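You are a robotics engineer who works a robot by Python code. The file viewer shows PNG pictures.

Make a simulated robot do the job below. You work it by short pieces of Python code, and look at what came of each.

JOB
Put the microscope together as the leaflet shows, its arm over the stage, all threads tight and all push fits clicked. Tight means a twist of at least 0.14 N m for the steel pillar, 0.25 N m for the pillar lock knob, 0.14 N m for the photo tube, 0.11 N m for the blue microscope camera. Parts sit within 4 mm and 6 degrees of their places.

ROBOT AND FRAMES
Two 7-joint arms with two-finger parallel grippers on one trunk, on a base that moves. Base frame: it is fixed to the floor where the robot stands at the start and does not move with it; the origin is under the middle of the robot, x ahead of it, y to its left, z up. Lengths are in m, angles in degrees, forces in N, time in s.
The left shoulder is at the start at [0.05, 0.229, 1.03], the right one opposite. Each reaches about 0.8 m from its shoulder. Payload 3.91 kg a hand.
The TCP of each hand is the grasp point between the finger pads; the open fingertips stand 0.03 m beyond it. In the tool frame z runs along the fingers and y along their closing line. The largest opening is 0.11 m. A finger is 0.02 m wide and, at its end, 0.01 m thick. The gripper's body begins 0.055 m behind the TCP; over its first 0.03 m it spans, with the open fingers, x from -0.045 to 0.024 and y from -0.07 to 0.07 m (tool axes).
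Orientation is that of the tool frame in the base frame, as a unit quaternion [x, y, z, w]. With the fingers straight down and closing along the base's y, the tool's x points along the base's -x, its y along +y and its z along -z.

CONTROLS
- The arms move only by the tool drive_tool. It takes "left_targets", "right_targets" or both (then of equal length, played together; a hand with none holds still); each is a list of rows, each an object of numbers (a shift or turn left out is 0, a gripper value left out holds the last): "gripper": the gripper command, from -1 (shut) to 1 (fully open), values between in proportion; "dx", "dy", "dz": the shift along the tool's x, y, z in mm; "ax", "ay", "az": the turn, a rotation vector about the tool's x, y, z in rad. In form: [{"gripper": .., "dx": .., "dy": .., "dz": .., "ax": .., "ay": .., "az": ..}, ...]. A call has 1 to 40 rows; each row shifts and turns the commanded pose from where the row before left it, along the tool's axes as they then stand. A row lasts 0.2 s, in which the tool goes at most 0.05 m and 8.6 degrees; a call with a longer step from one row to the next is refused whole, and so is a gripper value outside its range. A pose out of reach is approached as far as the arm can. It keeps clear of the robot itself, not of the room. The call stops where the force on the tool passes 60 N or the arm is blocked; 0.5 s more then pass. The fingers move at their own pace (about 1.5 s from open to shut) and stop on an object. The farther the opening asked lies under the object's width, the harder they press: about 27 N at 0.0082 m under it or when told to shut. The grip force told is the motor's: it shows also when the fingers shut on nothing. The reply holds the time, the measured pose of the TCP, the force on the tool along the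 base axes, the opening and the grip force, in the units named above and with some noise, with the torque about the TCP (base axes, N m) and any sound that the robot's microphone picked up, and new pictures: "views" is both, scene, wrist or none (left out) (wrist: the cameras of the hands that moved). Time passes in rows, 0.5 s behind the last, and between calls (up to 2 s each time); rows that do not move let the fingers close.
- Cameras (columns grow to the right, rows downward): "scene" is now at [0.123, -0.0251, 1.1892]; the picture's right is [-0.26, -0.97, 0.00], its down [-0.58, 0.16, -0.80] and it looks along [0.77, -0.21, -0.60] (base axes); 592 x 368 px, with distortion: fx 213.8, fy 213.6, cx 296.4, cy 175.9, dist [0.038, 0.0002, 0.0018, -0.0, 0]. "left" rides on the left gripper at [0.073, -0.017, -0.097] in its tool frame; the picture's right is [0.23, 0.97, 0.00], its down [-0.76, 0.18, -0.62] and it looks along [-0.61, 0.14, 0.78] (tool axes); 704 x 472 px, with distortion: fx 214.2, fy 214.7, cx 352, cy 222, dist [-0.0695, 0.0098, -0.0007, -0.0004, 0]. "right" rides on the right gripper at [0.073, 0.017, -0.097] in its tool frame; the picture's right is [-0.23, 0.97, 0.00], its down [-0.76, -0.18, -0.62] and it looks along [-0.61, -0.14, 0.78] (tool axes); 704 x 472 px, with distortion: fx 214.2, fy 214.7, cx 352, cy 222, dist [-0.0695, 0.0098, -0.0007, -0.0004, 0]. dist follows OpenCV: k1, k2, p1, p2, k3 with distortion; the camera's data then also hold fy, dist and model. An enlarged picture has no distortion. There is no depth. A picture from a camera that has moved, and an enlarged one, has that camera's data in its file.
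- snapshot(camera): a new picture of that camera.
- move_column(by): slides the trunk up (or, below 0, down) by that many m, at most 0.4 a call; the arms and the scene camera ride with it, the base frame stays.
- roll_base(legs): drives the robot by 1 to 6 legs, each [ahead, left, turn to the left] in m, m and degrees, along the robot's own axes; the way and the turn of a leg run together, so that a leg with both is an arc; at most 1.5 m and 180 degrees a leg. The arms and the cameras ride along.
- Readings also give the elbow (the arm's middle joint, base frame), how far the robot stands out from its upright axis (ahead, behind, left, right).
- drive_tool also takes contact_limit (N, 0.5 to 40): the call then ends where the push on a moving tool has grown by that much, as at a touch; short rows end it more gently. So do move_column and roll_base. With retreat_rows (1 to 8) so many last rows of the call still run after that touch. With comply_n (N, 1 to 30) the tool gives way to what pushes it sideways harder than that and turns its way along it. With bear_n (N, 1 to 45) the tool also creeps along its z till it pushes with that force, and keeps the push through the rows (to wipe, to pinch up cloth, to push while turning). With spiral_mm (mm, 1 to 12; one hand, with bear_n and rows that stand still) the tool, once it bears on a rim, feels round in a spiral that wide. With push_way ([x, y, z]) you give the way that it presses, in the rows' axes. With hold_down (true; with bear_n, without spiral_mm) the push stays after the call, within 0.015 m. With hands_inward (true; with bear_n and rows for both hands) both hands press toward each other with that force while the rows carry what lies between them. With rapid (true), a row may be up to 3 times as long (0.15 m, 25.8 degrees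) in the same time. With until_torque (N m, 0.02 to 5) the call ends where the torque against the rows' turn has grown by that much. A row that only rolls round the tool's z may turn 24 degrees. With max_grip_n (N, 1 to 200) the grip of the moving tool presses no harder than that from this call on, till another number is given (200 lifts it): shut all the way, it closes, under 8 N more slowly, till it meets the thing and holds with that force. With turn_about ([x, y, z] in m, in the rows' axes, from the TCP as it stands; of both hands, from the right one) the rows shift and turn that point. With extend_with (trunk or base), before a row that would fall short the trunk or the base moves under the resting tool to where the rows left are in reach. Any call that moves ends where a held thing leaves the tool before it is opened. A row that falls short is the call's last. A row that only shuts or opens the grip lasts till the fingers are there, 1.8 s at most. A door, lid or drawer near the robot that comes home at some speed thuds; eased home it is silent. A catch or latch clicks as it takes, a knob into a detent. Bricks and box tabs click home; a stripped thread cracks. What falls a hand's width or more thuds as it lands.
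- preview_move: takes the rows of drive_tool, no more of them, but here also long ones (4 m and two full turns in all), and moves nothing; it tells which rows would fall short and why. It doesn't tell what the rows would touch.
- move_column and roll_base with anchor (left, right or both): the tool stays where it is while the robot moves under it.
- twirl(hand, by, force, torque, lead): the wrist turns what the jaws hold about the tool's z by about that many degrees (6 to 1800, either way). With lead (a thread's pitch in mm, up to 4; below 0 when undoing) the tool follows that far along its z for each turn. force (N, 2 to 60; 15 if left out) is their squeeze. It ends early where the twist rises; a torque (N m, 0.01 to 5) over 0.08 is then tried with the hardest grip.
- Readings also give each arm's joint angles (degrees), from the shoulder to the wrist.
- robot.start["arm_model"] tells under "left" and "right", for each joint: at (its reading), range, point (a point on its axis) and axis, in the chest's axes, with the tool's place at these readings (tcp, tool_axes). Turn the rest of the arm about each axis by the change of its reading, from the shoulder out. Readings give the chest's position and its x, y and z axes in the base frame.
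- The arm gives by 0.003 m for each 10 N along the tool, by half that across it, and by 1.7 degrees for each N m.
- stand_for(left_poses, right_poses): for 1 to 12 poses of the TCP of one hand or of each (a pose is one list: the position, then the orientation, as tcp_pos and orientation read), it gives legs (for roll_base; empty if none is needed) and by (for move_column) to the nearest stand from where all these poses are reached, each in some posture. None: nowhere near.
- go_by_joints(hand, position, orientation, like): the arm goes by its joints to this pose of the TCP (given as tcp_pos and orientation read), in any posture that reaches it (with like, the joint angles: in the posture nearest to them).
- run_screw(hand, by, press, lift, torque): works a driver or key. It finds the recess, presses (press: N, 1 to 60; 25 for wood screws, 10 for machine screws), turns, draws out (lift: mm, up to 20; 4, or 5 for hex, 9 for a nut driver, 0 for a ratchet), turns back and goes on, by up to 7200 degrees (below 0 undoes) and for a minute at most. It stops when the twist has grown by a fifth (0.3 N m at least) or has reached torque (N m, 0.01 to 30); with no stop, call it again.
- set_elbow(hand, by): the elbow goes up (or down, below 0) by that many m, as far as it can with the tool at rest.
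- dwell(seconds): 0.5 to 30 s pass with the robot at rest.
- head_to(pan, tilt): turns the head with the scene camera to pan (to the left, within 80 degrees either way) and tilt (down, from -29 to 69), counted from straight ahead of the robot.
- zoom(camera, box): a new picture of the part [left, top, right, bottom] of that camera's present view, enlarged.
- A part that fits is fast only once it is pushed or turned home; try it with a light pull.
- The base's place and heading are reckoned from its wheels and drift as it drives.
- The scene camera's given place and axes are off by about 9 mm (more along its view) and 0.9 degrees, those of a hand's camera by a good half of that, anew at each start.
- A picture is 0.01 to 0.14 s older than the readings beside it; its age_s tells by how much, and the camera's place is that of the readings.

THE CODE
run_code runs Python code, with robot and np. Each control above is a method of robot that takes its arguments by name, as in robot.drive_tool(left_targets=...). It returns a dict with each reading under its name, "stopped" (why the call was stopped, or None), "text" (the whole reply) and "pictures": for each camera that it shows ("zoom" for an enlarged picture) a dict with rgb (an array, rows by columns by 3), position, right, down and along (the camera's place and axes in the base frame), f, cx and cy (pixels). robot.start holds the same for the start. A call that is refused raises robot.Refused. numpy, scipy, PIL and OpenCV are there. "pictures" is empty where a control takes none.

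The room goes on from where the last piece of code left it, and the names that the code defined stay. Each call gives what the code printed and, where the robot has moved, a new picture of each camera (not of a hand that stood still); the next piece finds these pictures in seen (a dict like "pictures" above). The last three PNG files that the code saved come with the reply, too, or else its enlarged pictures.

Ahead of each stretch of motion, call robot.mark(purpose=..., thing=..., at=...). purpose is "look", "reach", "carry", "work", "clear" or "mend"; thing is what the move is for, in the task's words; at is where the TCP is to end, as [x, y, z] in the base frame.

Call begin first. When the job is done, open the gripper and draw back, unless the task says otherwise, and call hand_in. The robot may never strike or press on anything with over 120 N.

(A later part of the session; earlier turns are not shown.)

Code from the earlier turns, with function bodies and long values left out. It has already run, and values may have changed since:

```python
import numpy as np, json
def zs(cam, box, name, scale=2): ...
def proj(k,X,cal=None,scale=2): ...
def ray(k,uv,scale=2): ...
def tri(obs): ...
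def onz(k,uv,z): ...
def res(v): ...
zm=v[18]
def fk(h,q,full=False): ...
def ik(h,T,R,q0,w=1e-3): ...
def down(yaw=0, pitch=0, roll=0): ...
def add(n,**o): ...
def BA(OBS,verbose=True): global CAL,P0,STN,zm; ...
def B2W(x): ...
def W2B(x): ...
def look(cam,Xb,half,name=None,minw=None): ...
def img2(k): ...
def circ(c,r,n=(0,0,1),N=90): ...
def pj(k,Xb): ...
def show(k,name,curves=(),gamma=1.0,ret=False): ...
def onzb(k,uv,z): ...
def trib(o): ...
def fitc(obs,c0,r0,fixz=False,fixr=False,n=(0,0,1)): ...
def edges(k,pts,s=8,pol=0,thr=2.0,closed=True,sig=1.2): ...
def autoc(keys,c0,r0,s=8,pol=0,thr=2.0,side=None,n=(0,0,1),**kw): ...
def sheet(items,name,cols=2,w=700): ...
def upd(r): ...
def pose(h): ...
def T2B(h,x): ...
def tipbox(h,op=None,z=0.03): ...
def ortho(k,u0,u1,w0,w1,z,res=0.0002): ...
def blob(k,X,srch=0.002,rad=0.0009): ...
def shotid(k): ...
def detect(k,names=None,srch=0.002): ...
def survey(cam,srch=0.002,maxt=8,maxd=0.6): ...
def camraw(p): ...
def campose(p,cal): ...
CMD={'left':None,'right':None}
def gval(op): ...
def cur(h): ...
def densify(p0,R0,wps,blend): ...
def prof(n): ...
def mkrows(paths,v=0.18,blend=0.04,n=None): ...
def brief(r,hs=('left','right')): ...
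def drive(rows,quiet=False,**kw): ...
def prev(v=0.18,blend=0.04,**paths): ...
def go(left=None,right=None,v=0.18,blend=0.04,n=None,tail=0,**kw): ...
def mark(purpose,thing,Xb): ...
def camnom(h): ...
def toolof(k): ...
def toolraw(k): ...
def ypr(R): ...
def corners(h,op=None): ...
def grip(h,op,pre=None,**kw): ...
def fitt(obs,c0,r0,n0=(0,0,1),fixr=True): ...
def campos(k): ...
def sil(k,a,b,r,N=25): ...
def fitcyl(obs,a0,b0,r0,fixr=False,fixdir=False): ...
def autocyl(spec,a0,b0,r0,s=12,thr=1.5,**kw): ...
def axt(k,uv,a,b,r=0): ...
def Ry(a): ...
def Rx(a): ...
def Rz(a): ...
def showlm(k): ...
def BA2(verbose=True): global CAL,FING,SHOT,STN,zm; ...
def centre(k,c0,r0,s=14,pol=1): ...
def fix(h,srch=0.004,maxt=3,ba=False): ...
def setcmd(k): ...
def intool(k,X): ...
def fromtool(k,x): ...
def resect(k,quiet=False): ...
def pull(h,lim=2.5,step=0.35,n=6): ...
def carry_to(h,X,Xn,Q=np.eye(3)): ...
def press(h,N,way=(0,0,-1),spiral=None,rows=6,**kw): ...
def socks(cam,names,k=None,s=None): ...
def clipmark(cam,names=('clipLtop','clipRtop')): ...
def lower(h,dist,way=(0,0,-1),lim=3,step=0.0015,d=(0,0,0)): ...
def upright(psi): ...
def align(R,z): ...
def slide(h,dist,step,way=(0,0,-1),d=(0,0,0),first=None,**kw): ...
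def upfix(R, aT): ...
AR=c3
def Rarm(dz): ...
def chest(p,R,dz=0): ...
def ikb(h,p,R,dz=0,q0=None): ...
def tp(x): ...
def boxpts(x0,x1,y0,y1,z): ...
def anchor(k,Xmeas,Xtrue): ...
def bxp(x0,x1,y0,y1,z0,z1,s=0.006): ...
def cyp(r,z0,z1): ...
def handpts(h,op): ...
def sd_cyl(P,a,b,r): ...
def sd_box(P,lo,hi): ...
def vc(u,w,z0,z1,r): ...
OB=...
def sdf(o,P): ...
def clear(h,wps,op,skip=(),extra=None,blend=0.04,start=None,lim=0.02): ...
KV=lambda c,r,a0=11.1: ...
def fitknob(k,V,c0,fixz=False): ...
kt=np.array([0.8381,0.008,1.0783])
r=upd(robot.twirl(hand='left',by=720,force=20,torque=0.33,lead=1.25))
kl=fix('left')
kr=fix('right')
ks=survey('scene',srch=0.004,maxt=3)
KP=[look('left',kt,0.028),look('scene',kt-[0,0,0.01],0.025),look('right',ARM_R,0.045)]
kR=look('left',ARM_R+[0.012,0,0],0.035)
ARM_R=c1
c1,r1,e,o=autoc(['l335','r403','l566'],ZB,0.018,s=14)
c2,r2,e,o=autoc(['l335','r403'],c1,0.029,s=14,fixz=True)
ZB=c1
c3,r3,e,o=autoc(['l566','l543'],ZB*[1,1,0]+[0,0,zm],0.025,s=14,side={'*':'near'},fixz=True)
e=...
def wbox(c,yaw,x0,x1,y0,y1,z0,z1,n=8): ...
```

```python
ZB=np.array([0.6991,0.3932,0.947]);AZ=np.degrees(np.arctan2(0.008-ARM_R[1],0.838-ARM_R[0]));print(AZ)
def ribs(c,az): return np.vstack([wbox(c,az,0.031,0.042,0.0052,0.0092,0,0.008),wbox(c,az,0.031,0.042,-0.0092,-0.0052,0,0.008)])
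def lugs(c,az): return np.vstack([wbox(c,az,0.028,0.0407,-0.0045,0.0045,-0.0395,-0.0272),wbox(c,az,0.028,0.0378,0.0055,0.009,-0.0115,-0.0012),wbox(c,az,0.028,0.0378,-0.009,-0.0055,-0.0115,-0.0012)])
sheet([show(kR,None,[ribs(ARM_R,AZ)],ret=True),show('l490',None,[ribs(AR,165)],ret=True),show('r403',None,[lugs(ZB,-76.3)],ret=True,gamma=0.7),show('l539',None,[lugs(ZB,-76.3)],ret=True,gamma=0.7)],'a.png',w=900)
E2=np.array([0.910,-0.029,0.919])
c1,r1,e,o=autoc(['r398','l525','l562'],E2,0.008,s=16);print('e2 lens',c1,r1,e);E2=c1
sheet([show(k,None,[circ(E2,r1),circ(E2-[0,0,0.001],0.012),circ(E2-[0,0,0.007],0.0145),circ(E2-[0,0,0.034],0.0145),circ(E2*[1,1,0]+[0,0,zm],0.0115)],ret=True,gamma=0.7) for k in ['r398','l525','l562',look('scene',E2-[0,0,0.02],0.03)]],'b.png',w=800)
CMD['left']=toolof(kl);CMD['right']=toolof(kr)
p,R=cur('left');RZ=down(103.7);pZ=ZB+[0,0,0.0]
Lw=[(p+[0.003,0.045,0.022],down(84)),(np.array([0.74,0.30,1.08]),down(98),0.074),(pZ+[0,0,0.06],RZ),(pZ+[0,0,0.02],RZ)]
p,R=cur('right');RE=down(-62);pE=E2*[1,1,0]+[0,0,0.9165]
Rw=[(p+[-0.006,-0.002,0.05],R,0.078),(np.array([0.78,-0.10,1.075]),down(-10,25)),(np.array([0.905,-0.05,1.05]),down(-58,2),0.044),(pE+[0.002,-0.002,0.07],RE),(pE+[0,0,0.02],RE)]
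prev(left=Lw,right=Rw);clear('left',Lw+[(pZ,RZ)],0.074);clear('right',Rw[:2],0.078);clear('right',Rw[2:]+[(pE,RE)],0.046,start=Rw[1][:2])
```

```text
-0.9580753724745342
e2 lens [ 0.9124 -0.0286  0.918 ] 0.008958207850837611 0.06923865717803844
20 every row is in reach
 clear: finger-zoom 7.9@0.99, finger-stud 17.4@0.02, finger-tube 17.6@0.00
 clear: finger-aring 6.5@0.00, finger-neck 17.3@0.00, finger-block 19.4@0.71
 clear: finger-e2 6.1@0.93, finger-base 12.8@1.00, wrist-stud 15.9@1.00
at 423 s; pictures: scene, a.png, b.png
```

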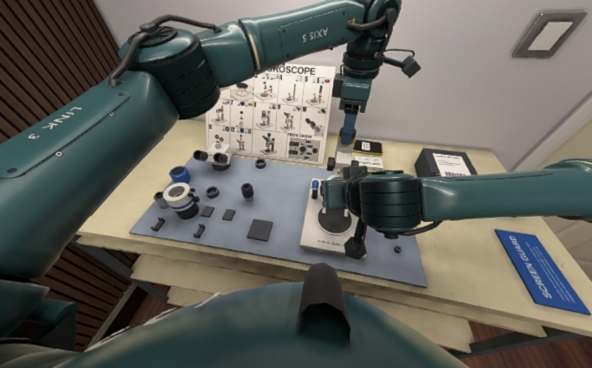

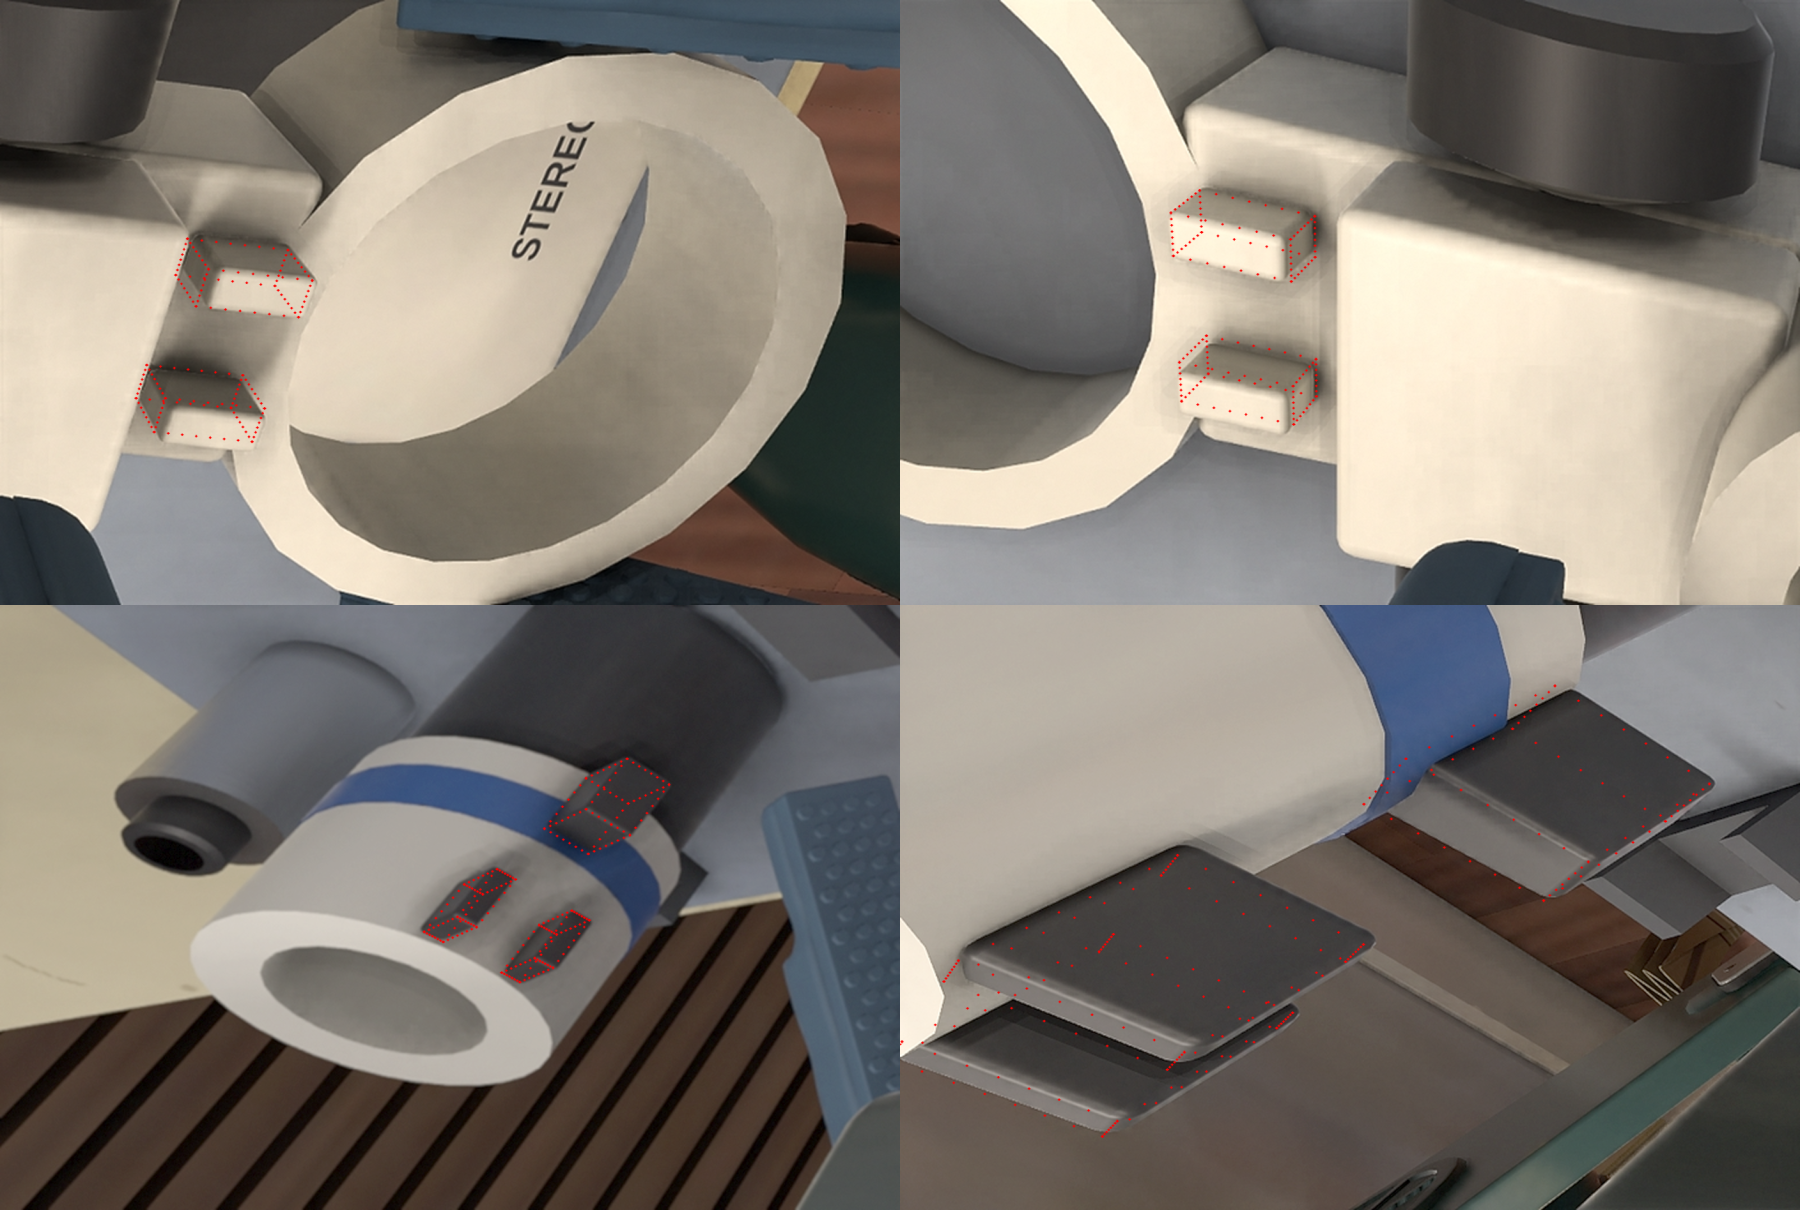

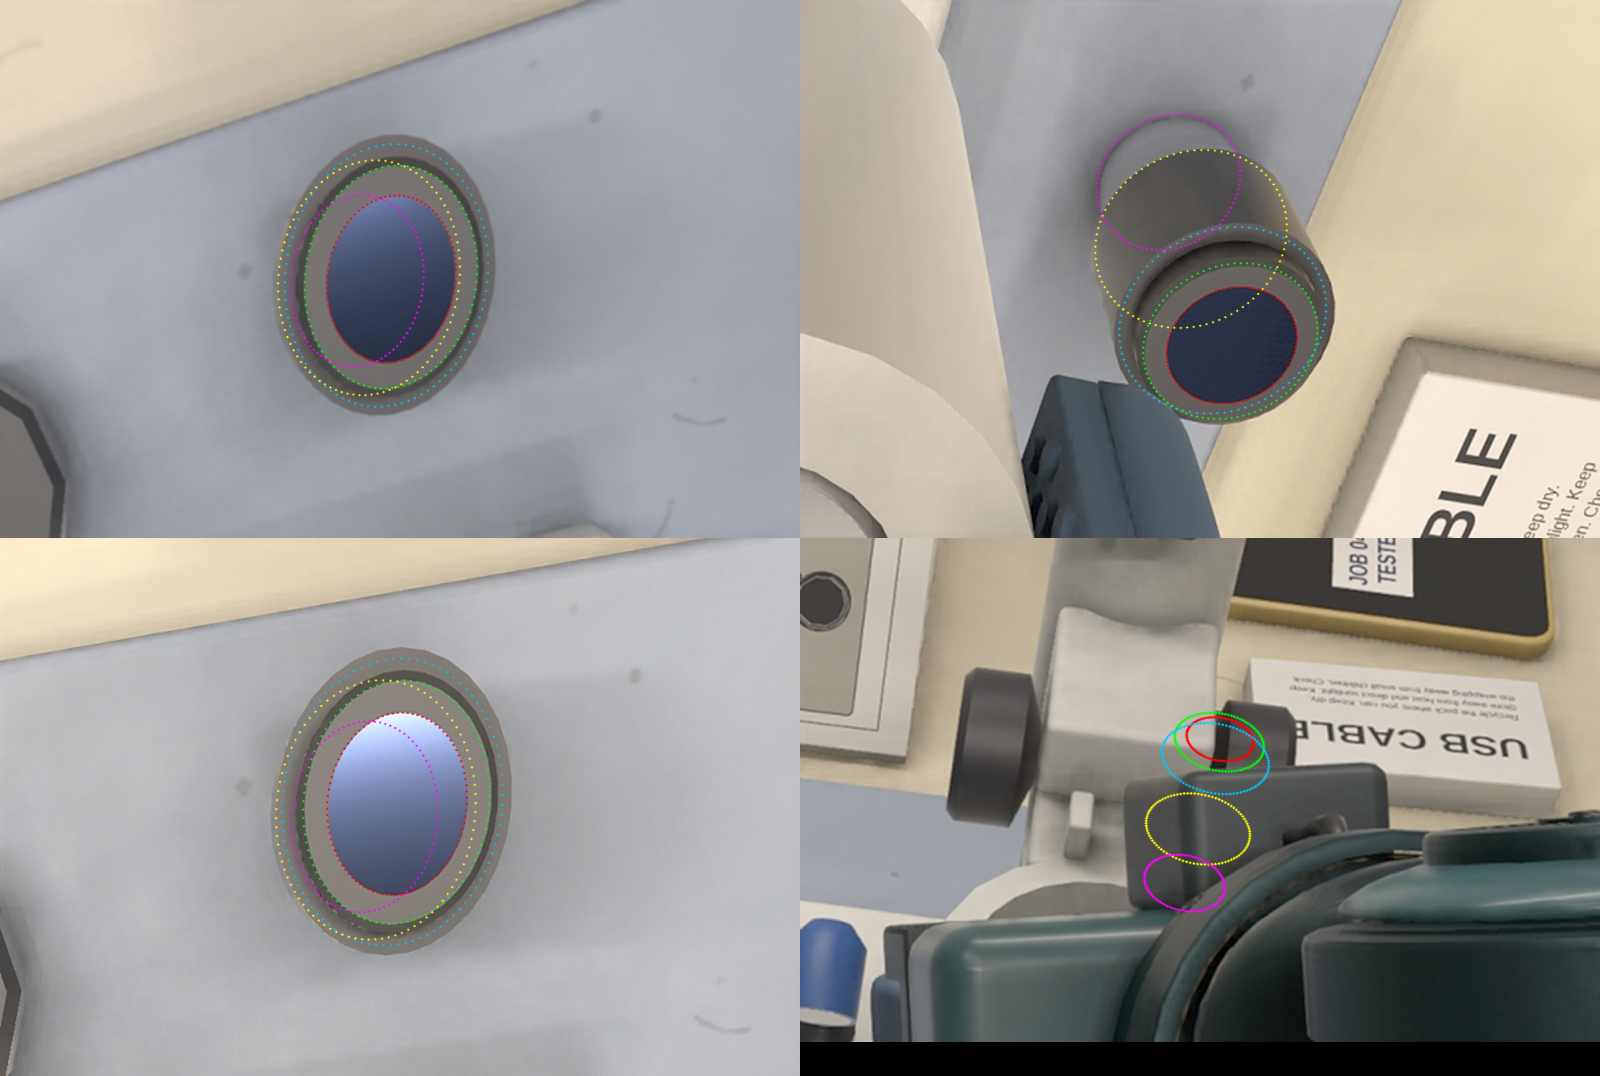

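```python
OB['e2']=vc(E2[0],E2[1],.862,.918,.0155);OB['e1']=vc(.768,.247,.862,.918,.0155)
pE=E2*[1,1,0]+[0,0,0.9165]
Rw=[(p+[-0.006,-0.002,0.05],R,0.078),(np.array([0.78,-0.105,1.08]),down(-10,25)),(np.array([0.907,-0.05,1.05]),down(-58,2),0.046),(pE+[0.001,-0.001,0.07],RE),(pE+[0,0,0.018],RE)]
mark('reach','zoom body',pZ)
r=go(left=Lw,right=Rw,v=0.2)
kl=fix('left');kr=fix('right')
k=look('left',ZB-[0,0.01,0.01],0.04);c1,r1,e,o=autoc([k],ZB,0.0181,s=24,fixz=True);print('zb',c1,r1,e,intool(kl,c1))
k2=look('right',E2,0.025);c2,r2,e,o=autoc([k2],E2,0.009,s=40,fixz=True);print('e2',c2,r2,e,intool(kr,c2))
sheet([show(k,None,[circ(c1,r1),lugs(c1,-76.3)],ret=True,gamma=0.8),show(k2,None,[circ(c2,r2)],ret=True,gamma=0.7)],'a.png',w=900)
```

```text
t=426.8 stopped=None
 left p=[0.6976 0.3952 0.9669] ypr=[103.55   0.    -0.16] F=[-0.1  0.2  0.3] T=[0.   0.02 0.02] op=0.0745 g=0.1 q=[85, 75, -90, 114, -94, 86, -38]
 right p=[ 0.9138 -0.0268  0.9338] ypr=[-62.08   0.25   0.05] F=[ 0.9  0.1 -0.5] T=[0.   0.   0.04] op=0.046 g=0.0 q=[81, 6, -84, 44, -100, 87, -80]
 left joints allow a turn about the tool's z of: [130.0, -210.0] | right joints allow a turn about the tool's z of: [250.0, -90.0]
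  err left [-1.5  2.  -0.1] [ 0.04 -0.16 -0.15] rows 18
  err right [ 1.4  1.8 -0.7] [-0.2  -0.16 -0.08] rows 18
left ['l623'] ['m17', 'm18', 'n4']
 resect 3 res [0.4 0.1 0.3]
 tool [0.6981 0.3945 0.9671] -raw [-1.  -0.9 -0.1] -tcp [ 0.5 -0.7  0.2] ypr [103.43  -0.02  -0.16]
right ['r624', 'r625', 'r626'] ['m15', 'm40', 'n3']
 resect 3 res [0.2 0.7 0.4]
 tool [ 0.9127 -0.0264  0.9341] -raw [-0.7 -0.7  0.3] -tcp [-1.1  0.4  0.3] ypr [-62.02   0.16   0.03]
zb [0.6993 0.393  0.947 ] 0.01807947586891932 0.043604280212954004 [ 0.0017 -0.0007  0.0201]
e2 [ 0.9123 -0.0285  0.918 ] 0.0089704962315345 0.025628161654009603 [-0.0016 -0.0014  0.0161]
at 427 s; pictures: scene, right, left, a.png
```

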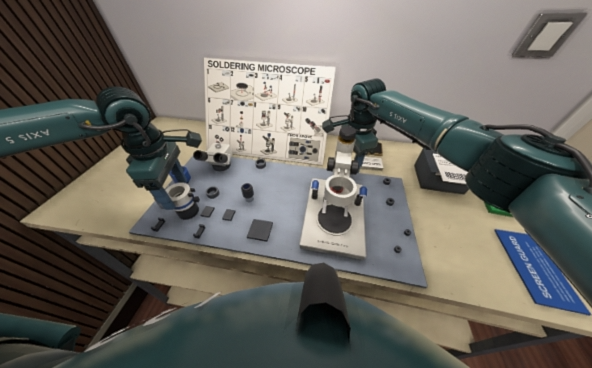

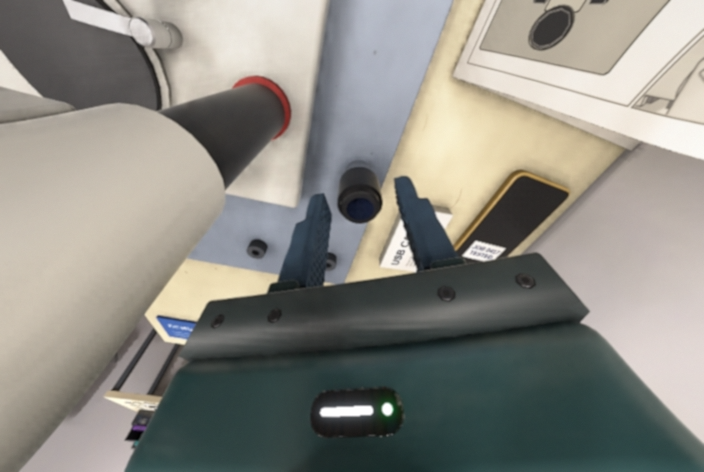

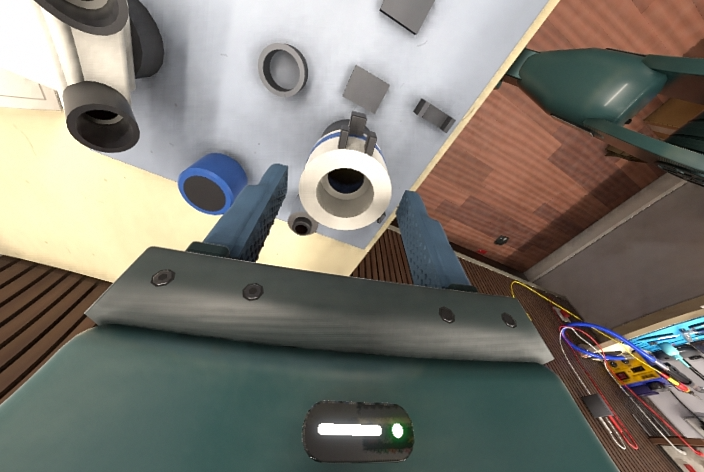

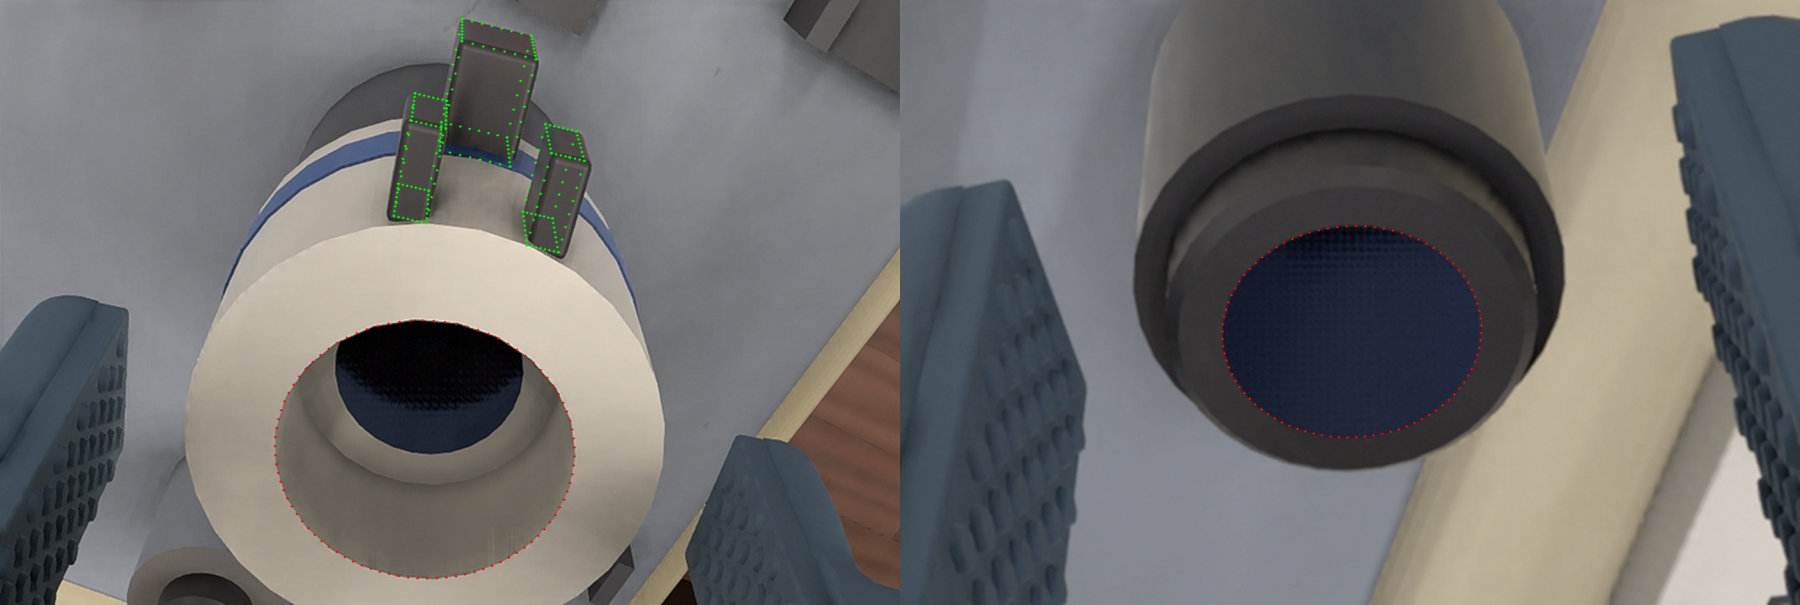

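```python
KH3={'head':look('left',np.array([0.875,0.385,0.92]),0.06),'cam':look('left',np.array([0.798,0.466,0.89]),0.03),'pt':look('left',np.array([0.713,0.468,0.89]),0.025),'tubeL':look('left',np.array([0.84,0.416,0.942]),0.02),'cup1':look('left',np.array([0.768,0.357,0.875]),0.022)};print(KH3)
pZ=c1*[1,1,0]+[0,0,0.947];pE=c2*[1,1,0]+[0,0,0.9175]
rows,_=mkrows({'left':[(pZ,RZ)],'right':[(pE,RE)]},n=3)
r=drive({h:rows[h]+[dict(dx=0.0),dict(gripper=-1.0)] for h in rows},max_grip_n=200)
kl=fix('left');kr=fix('right')
k=look('left',ZB-[0,0.01,0.01],0.04);c1,r1,e,o=autoc([k],ZB,0.0181,s=24,fixz=True);print('zb',c1,r1,e,intool(kl,c1))
k2=look('right',E2,0.025);c2,r2,e,o=autoc([k2],E2,0.009,s=40,fixz=True);print('e2',c2,r2,e,intool(kr,c2))
sheet([show(k,None,[circ(c1,r1),lugs(c1,-76.3)],ret=True,gamma=0.8),show(k2,None,[circ(c2,r2),circ(c2-[0,0,0.006],0.0155),circ(c2-[0,0,0.034],0.0155)],ret=True,gamma=0.7)],'a.png',w=900)
```

```text
{'head': 'l629', 'cam': 'l630', 'pt': 'l631', 'tubeL': 'l632', 'cup1': 'l633'}
t=428.8 stopped=None
 left p=[0.7005 0.3911 0.948 ] ypr=[104.04  -0.     0.  ] F=[-0.7 -0.3  0.1] T=[ 0.03 -0.04 -0.01] op=0.0578 g=27.2 q=[82, 74, -91, 113, -96, 83, -37]
 right p=[ 0.9127 -0.0308  0.918 ] ypr=[-62.24  -0.07   0.09] F=[-0.2 -1.1  0.7] T=[ 0.01 -0.03  0.02] op=0.0298 g=27.2 q=[79, 6, -84, 44, -101, 86, -80]
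 left_mean force: [-0.21, 0.1, -0.07] | right_mean force: [0.26, 0.05, 0.14] | left joints allow a turn about the tool's z of: [130.0, -210.0] | right joints allow a turn about the tool's z of: [250.0, -90.0]
left ['l634'] ['m17', 'm18', 'n4']
 resect 3 res [0.3 0.2 0.2]
 tool [0.6997 0.3915 0.9475] -raw [-0.9  1.1  0.2] -tcp [-0.9  0.4 -0.5] ypr [103.95   0.02  -0.12]
right ['r635', 'r636', 'r637'] ['m15', 'm40', 'n3']
 resect 3 res [0.2 0.6 0.6]
 tool [ 0.912  -0.0304  0.9179] -raw [ 0.8 -0.3 -0.3] -tcp [-0.7  0.4 -0.1] ypr [-62.04  -0.2    0.06]
zb [0.6994 0.3931 0.947 ] 0.018164673247373534 0.044389985627712236 [-0.0017 -0.0001  0.0005]
e2 [ 0.9121 -0.0305  0.918 ] 0.01054213551436136 0.3721530423996191 [-0.0001  0.0001 -0.0001]
at 429 s; pictures: scene, right, left, a.png
```

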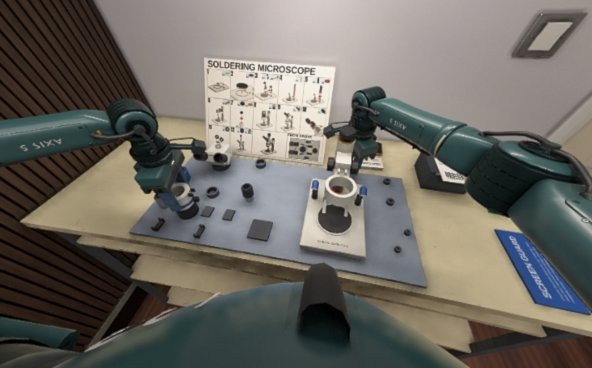

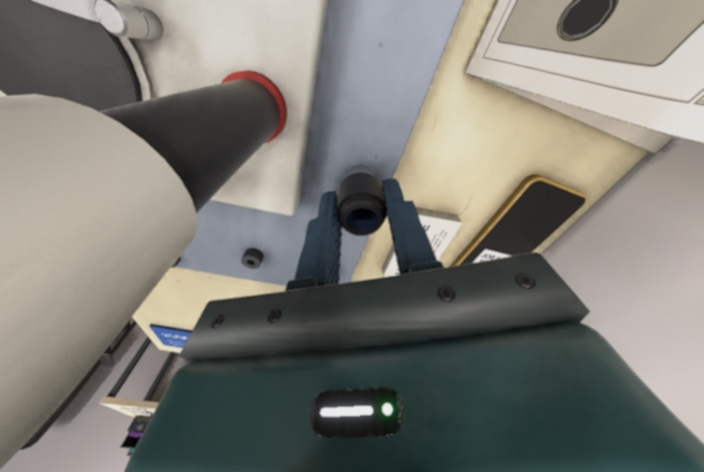

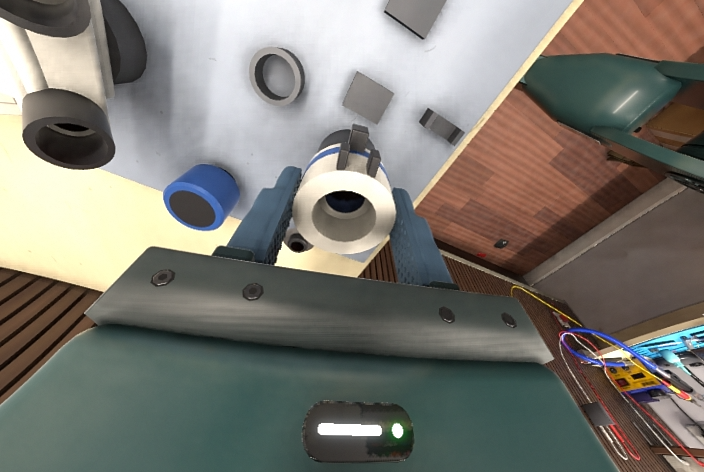

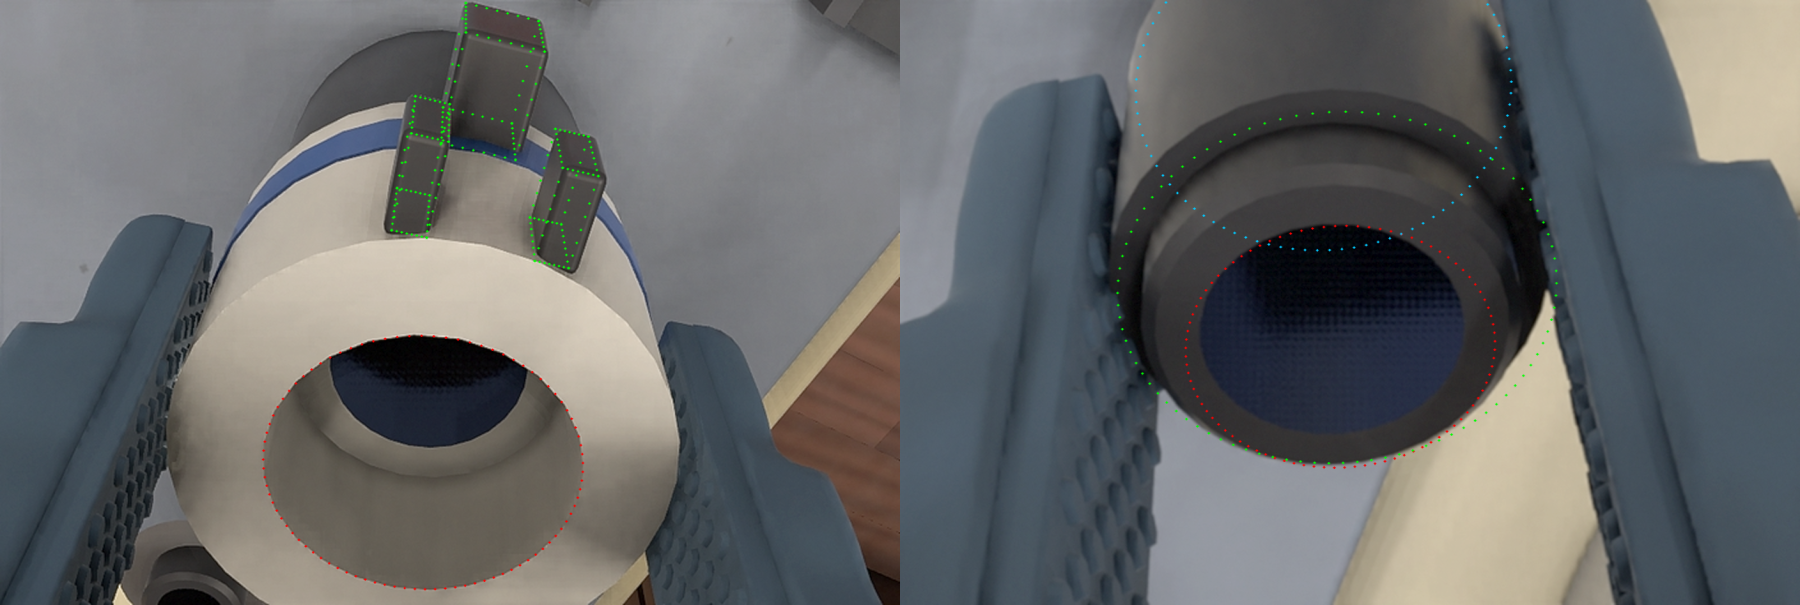

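```python
c2,r2,e,o=autoc([k2],c2+toolof(kr)[1]@np.array([0.001,0,0]),0.009,s=12,fixz=True,fixr=True);print('e2',c2,r2,e,intool(kr,c2))
e2T=intool(kr,c2);e2A=toolof(kr)[1].T@np.array([0,0,1.])
zbT=intool(kl,c1);R0=toolof(kl)[1];zbA=R0.T@np.array([0,0,1.]);zbL=R0.T@(Rz(-76.3)@np.array([1.,0,0]))
ARM_R=np.array([0.7333,0.0097,1.0075])
RZ2=Rz(AZ+76.3)@R0;ph=ARM_R+[0,0,0.004+0.085]-RZ2@zbT
p,R=cur('left');Lw=[(p+[0,-0.005,0.07],Rz(5)@R0),(np.array([0.73,0.17,1.11]),Rz(48)@R0),(ph+[0,0.008,0.016],Rz(73)@R0),(ph,RZ2)]
p,R=cur('right');Rw=[(p+[0.002,-0.003,0.09],R),(np.array([0.89,-0.11,1.07]),down(-40,12)),(np.array([0.78,-0.18,1.09]),down(10,40))]
prev(left=Lw,right=Rw);clear('left',Lw,0.058,skip=('zoom','lugs'),extra=np.vstack([cyp(0.029,0,0.04),cyp(0.0255,0.04,0.085)]));clear('right',Rw,0.031,skip=('e2',),extra=cyp(0.0155,0,0.056))
mark('carry','zoom body',ph-[0,0,0.049])
r=go(left=Lw,right=Rw,v=0.2)
for n in ('zoom','lugs','e2'): OB.pop(n)
kl=fix('left');ks=survey('scene',srch=0.004,maxt=3);resect(ks[0])
zt=fromtool(kl,zbT);zb=fromtool(kl,zbT-0.085*zbA);v=toolof(kl)[1]@zbL;az=np.degrees(np.arctan2(v[1],v[0]));print(zt,zb,(zb-ARM_R)*1000,az)
KP=[look('left',zb+[0.025,0,0.01],0.035),look('scene',zb+[0,0,0.01],0.04)]
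sheet([show(k,None,[circ(zb,0.0255),circ(ARM_R,0.026),circ(ARM_R,0.032),ribs(ARM_R,AZ),lugs(zt,az)],ret=True,gamma=0.8) for k in KP],'a.png',w=1000)
```

```text
e2 [ 0.9111 -0.029   0.918 ] 0.008999956373133782 0.039955314683576125 [ 0.0016 -0.0001 -0.0001]
18 every row is in reach
 clear: held-neck -0.5@1.00, held-mat 0.3@0.00, held-aring 3.9@1.00, held-block 17.5@1.00
 clear: held-mat -0.3@0.00, wrist-stud 16.7@0.00, finger-base 19.0@0.00
t=432.8 stopped=None
 left p=[0.7367 0.009  1.0966] ypr=[179.17   0.36  -0.07] F=[ 0.  -0.1 -3.8] T=[0.04 0.04 0.01] op=0.0578 g=27.2 q=[103, 8, -88, 86, -78, 95, 77]
 right p=[ 0.7799 -0.1818  1.0882] ypr=[10.11 39.92 -0.17] F=[-0.3 -0.5 -0.1] T=[-0.01  0.02  0.03] op=0.0298 g=27.3 q=[92, 65, -82, 128, -116, 73, -124]
 left joints allow a turn about the tool's z of: [250.0, -130.0] | right joints allow a turn about the tool's z of: [330.0, -50.0]
  err left [ 1.7 -0.6 -0.4] [-0.05  0.34 -0.12] rows 16
  err right [-0.1 -1.8 -1.8] [-0.14  0.05  0.01] rows 16
left ['l640', 'l641', 'l642'] ['m23', 'm24', 'm30', 'm31', 'n2', 'm28', 'm15', 'm40']
 resect 8 res [0.4 0.3 0.1 0.1 0.2 0.4 0.2 0.3]
 tool [0.7365 0.0078 1.0961] -raw [-0.4 -1.3  1. ] -tcp [-0.2 -1.2 -0.5] ypr [179.15   0.17  -0.13]
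scene ['s643', 's644'] ['m23', 'm24', 'm30', 'm31', 'n2', 'm28', 'm32']
 resect 7 res [0.2 0.  0.2 0.1 0.1 0.3 0.1]
[0.7348 0.0079 1.0956] [0.7346 0.0079 1.0106] [ 1.2757 -1.759   3.1404] -1.093975151970796
at 433 s; pictures: scene, right, left, a.png
```

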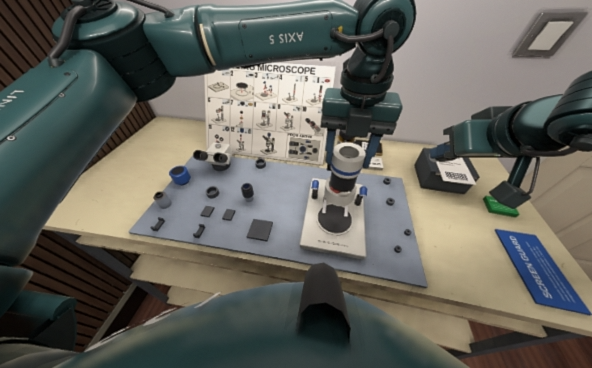

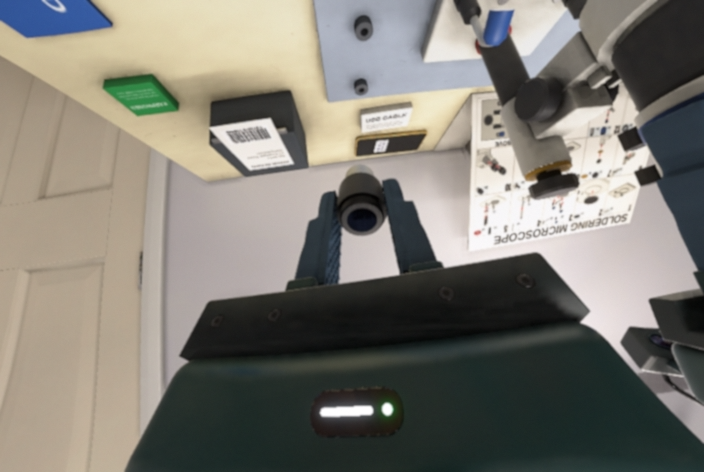

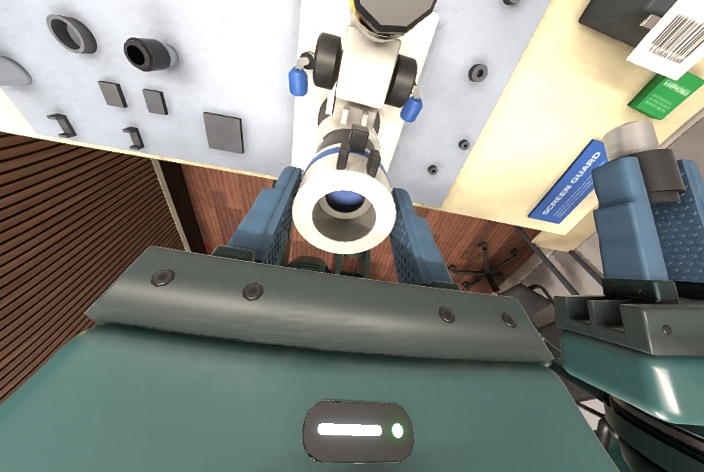

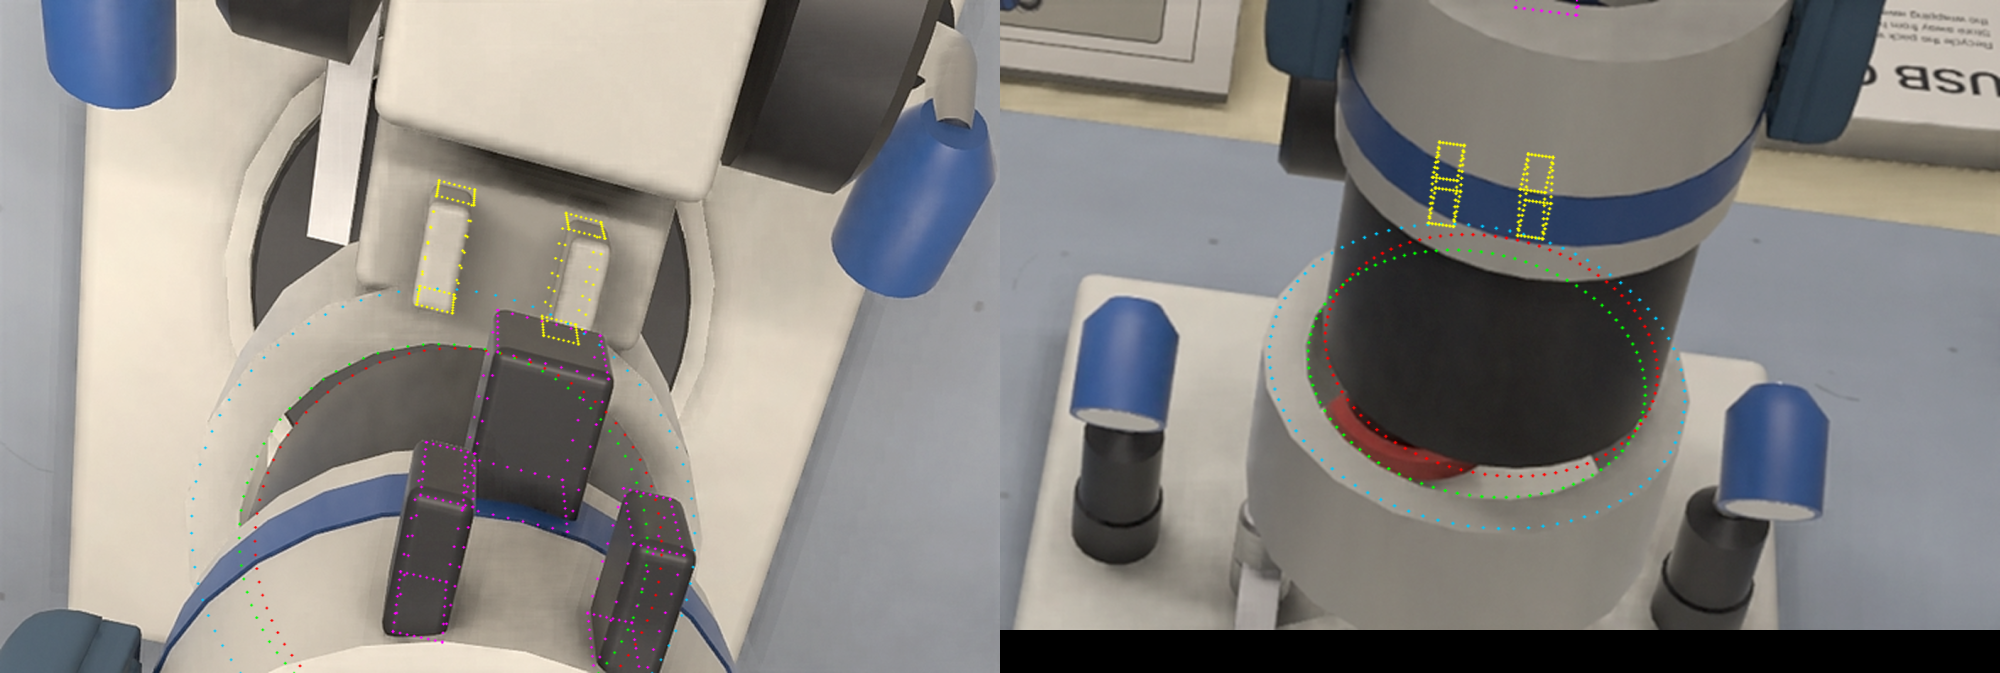

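```python
p,R=cur('left');pn,Rn=carry_to('left',zb,ARM_R*[1,1,0]+[0,0,zb[2]],upfix(R,zbA)@R.T)
rows=mkrows({'left':[(pn,Rn)]},n=1)[0]['left']+[dict(dx=0.0)]
for s in [2]*4+[4]*7+[2]*8:
    a=Rn.T@np.array([0,0,-float(s)]);rows.append(dict(dx=float(a[0]),dy=float(a[1]),dz=float(a[2])))
r=drive({'left':rows},comply_n=1.5,contact_limit=6)
kl=fix('left');zt=fromtool(kl,zbT);zb=fromtool(kl,zbT-0.085*zbA);v=toolof(kl)[1]@zbL;az=np.degrees(np.arctan2(v[1],v[0]));print(zt,zb,(zb-ARM_R)*1000,az)
KP=[look('left',ARM_R+[0.03,0,0.015],0.03),look('scene',ARM_R+[0,0,0.01],0.04)]
sheet([show(k,None,[circ(ARM_R,0.032),ribs(ARM_R,AZ),lugs(zt,az)],ret=True,gamma=0.8) for k in KP],'a.png',w=1000)
```

```text
t=437.6 stopped=stopped in row 21 (left hand): the force on the tool changed by as much as was asked; the commanded pose now lies on the row's line, as far along as the tool got
 left p=[0.7363 0.0091 1.0479] ypr=[179.17   0.14  -0.21] F=[-0.4 -0.2 -2.6] T=[ 0.   -0.04  0.  ] op=0.0578 g=27.1 q=[98, 9, -91, 88, -82, 90, 78]
 left joints allow a turn about the tool's z of: [250.0, -90.0] | stopped in row 21 (left hand): the force on the tool changed by as much as was asked; the commanded pose now lies on the row's line, as far along as the tool got
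left ['l647', 'l648', 'l649'] ['m23', 'm30', 'm31', 'n2', 'm15', 'm40', 'm28']
 resect 7 res [0.4 0.  0.  0.3 0.1 0.3 0.3]
 tool [0.735  0.0097 1.0479] -raw [-2.1  0.5  0.5] -tcp [-1.3  0.6  0. ] ypr [179.17   0.03  -0.13]
[0.7333 0.0098 1.0475] [0.7333 0.0098 0.9625] [ -0.0278   0.126  -45.0357] -1.080414804181099
at 438 s; pictures: scene, left, a.png
```

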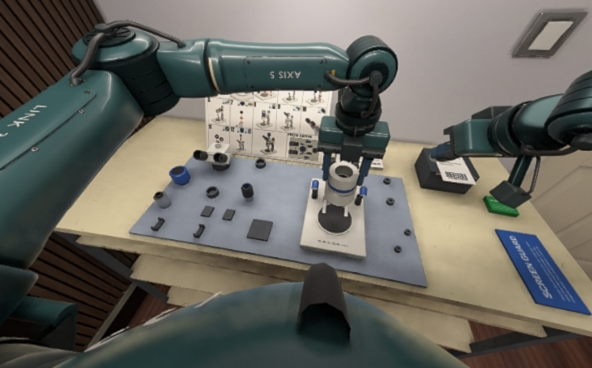

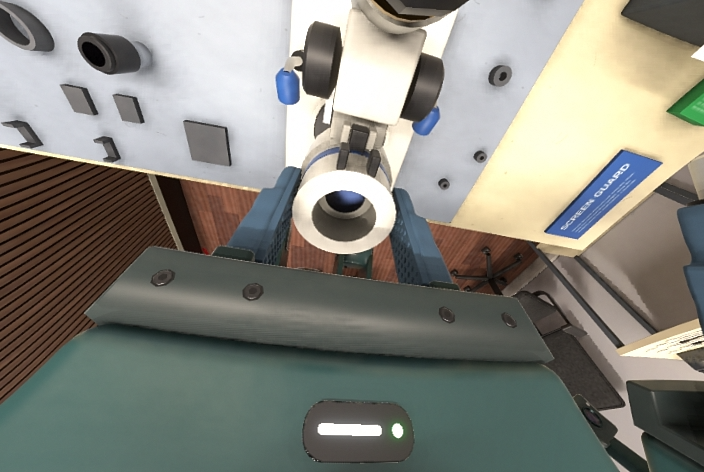

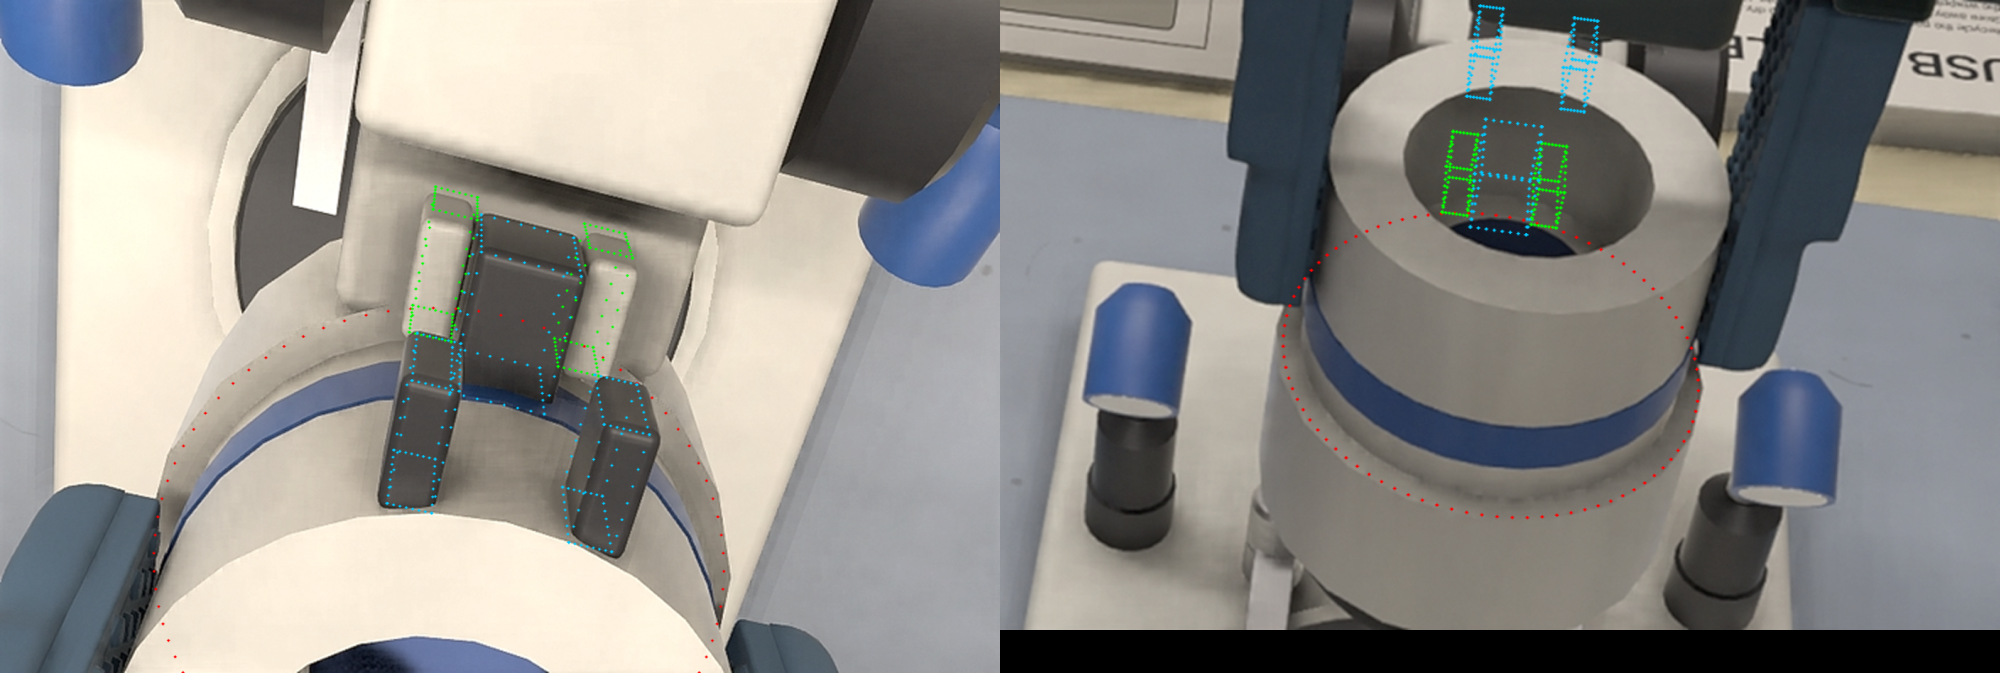

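```python
mark('work','zoom body',pose('left')[0])
r=press('left',12,rows=8)
print(r['text'][-400:])
kl=fix('left');zt=fromtool(kl,zbT);print(zt)
k=look('left',zt,0.035);c1,r1,e,o=autoc([k],zt,0.0181,s=24,fixr=True);print('zb',c1,r1,e,intool(kl,c1))
show(KH3['head'],'a.png',gamma=0.8);show('l563','b.png',gamma=0.8)
```

```text
t=439.4 stopped=None
 left p=[0.7361 0.009  1.0476] ypr=[179.29   0.03  -0.23] F=[-1.7  0.7  6.2] T=[ 0.1  -0.07  0.04] op=0.0578 g=27.2 q=[98, 9, -91, 88, -82, 90, 79]
 left_mean force: [-0.91, 0.88, 6.63] | right_mean force: [-0.17, 0.17, -0.69] | left joints allow a turn about the tool's z of: [250.0, -90.0]
23.8]
right_elbow: [0.3744, -0.5721, 1.1979]
left joints allow a turn about the tool's z of: [250.0, -90.0]
trunk travel left (down, up): [-0.409, 0.094]
robot x, y, heading: [0.3104, -0.0374, -14.2]
stands out: [0.529, 0.295, 0.308, 0.564]
chest position: [0.308, -0.0384, 1.1885]
chest axes: [[0.9696, -0.2447, 0.0006], [0.2447, 0.9696, -0.0001], [-0.0006, 0.0002, 1.0]]
head pan, tilt: [9.9, 45.9]
left ['l652', 'l653', 'l654'] ['m23', 'm30', 'm31', 'n2', 'm15', 'm40', 'm28']
 resect 7 res [0.5 0.3 0.2 0.6 0.2 0.2 0.3]
 tool [0.7352 0.0094 1.0476] -raw [-0.1 -0.8 -1. ] -tcp [-0.8  0.3  0. ] ypr [179.21  -0.04  -0.17]
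[0.7335 0.0095 1.0471]
zb [0.7338 0.0095 1.0474] 0.018099999220822633 0.04113195822894886 [-0.0015 -0.0001  0.0003]
at 439 s; pictures: scene, a.png, b.png
```

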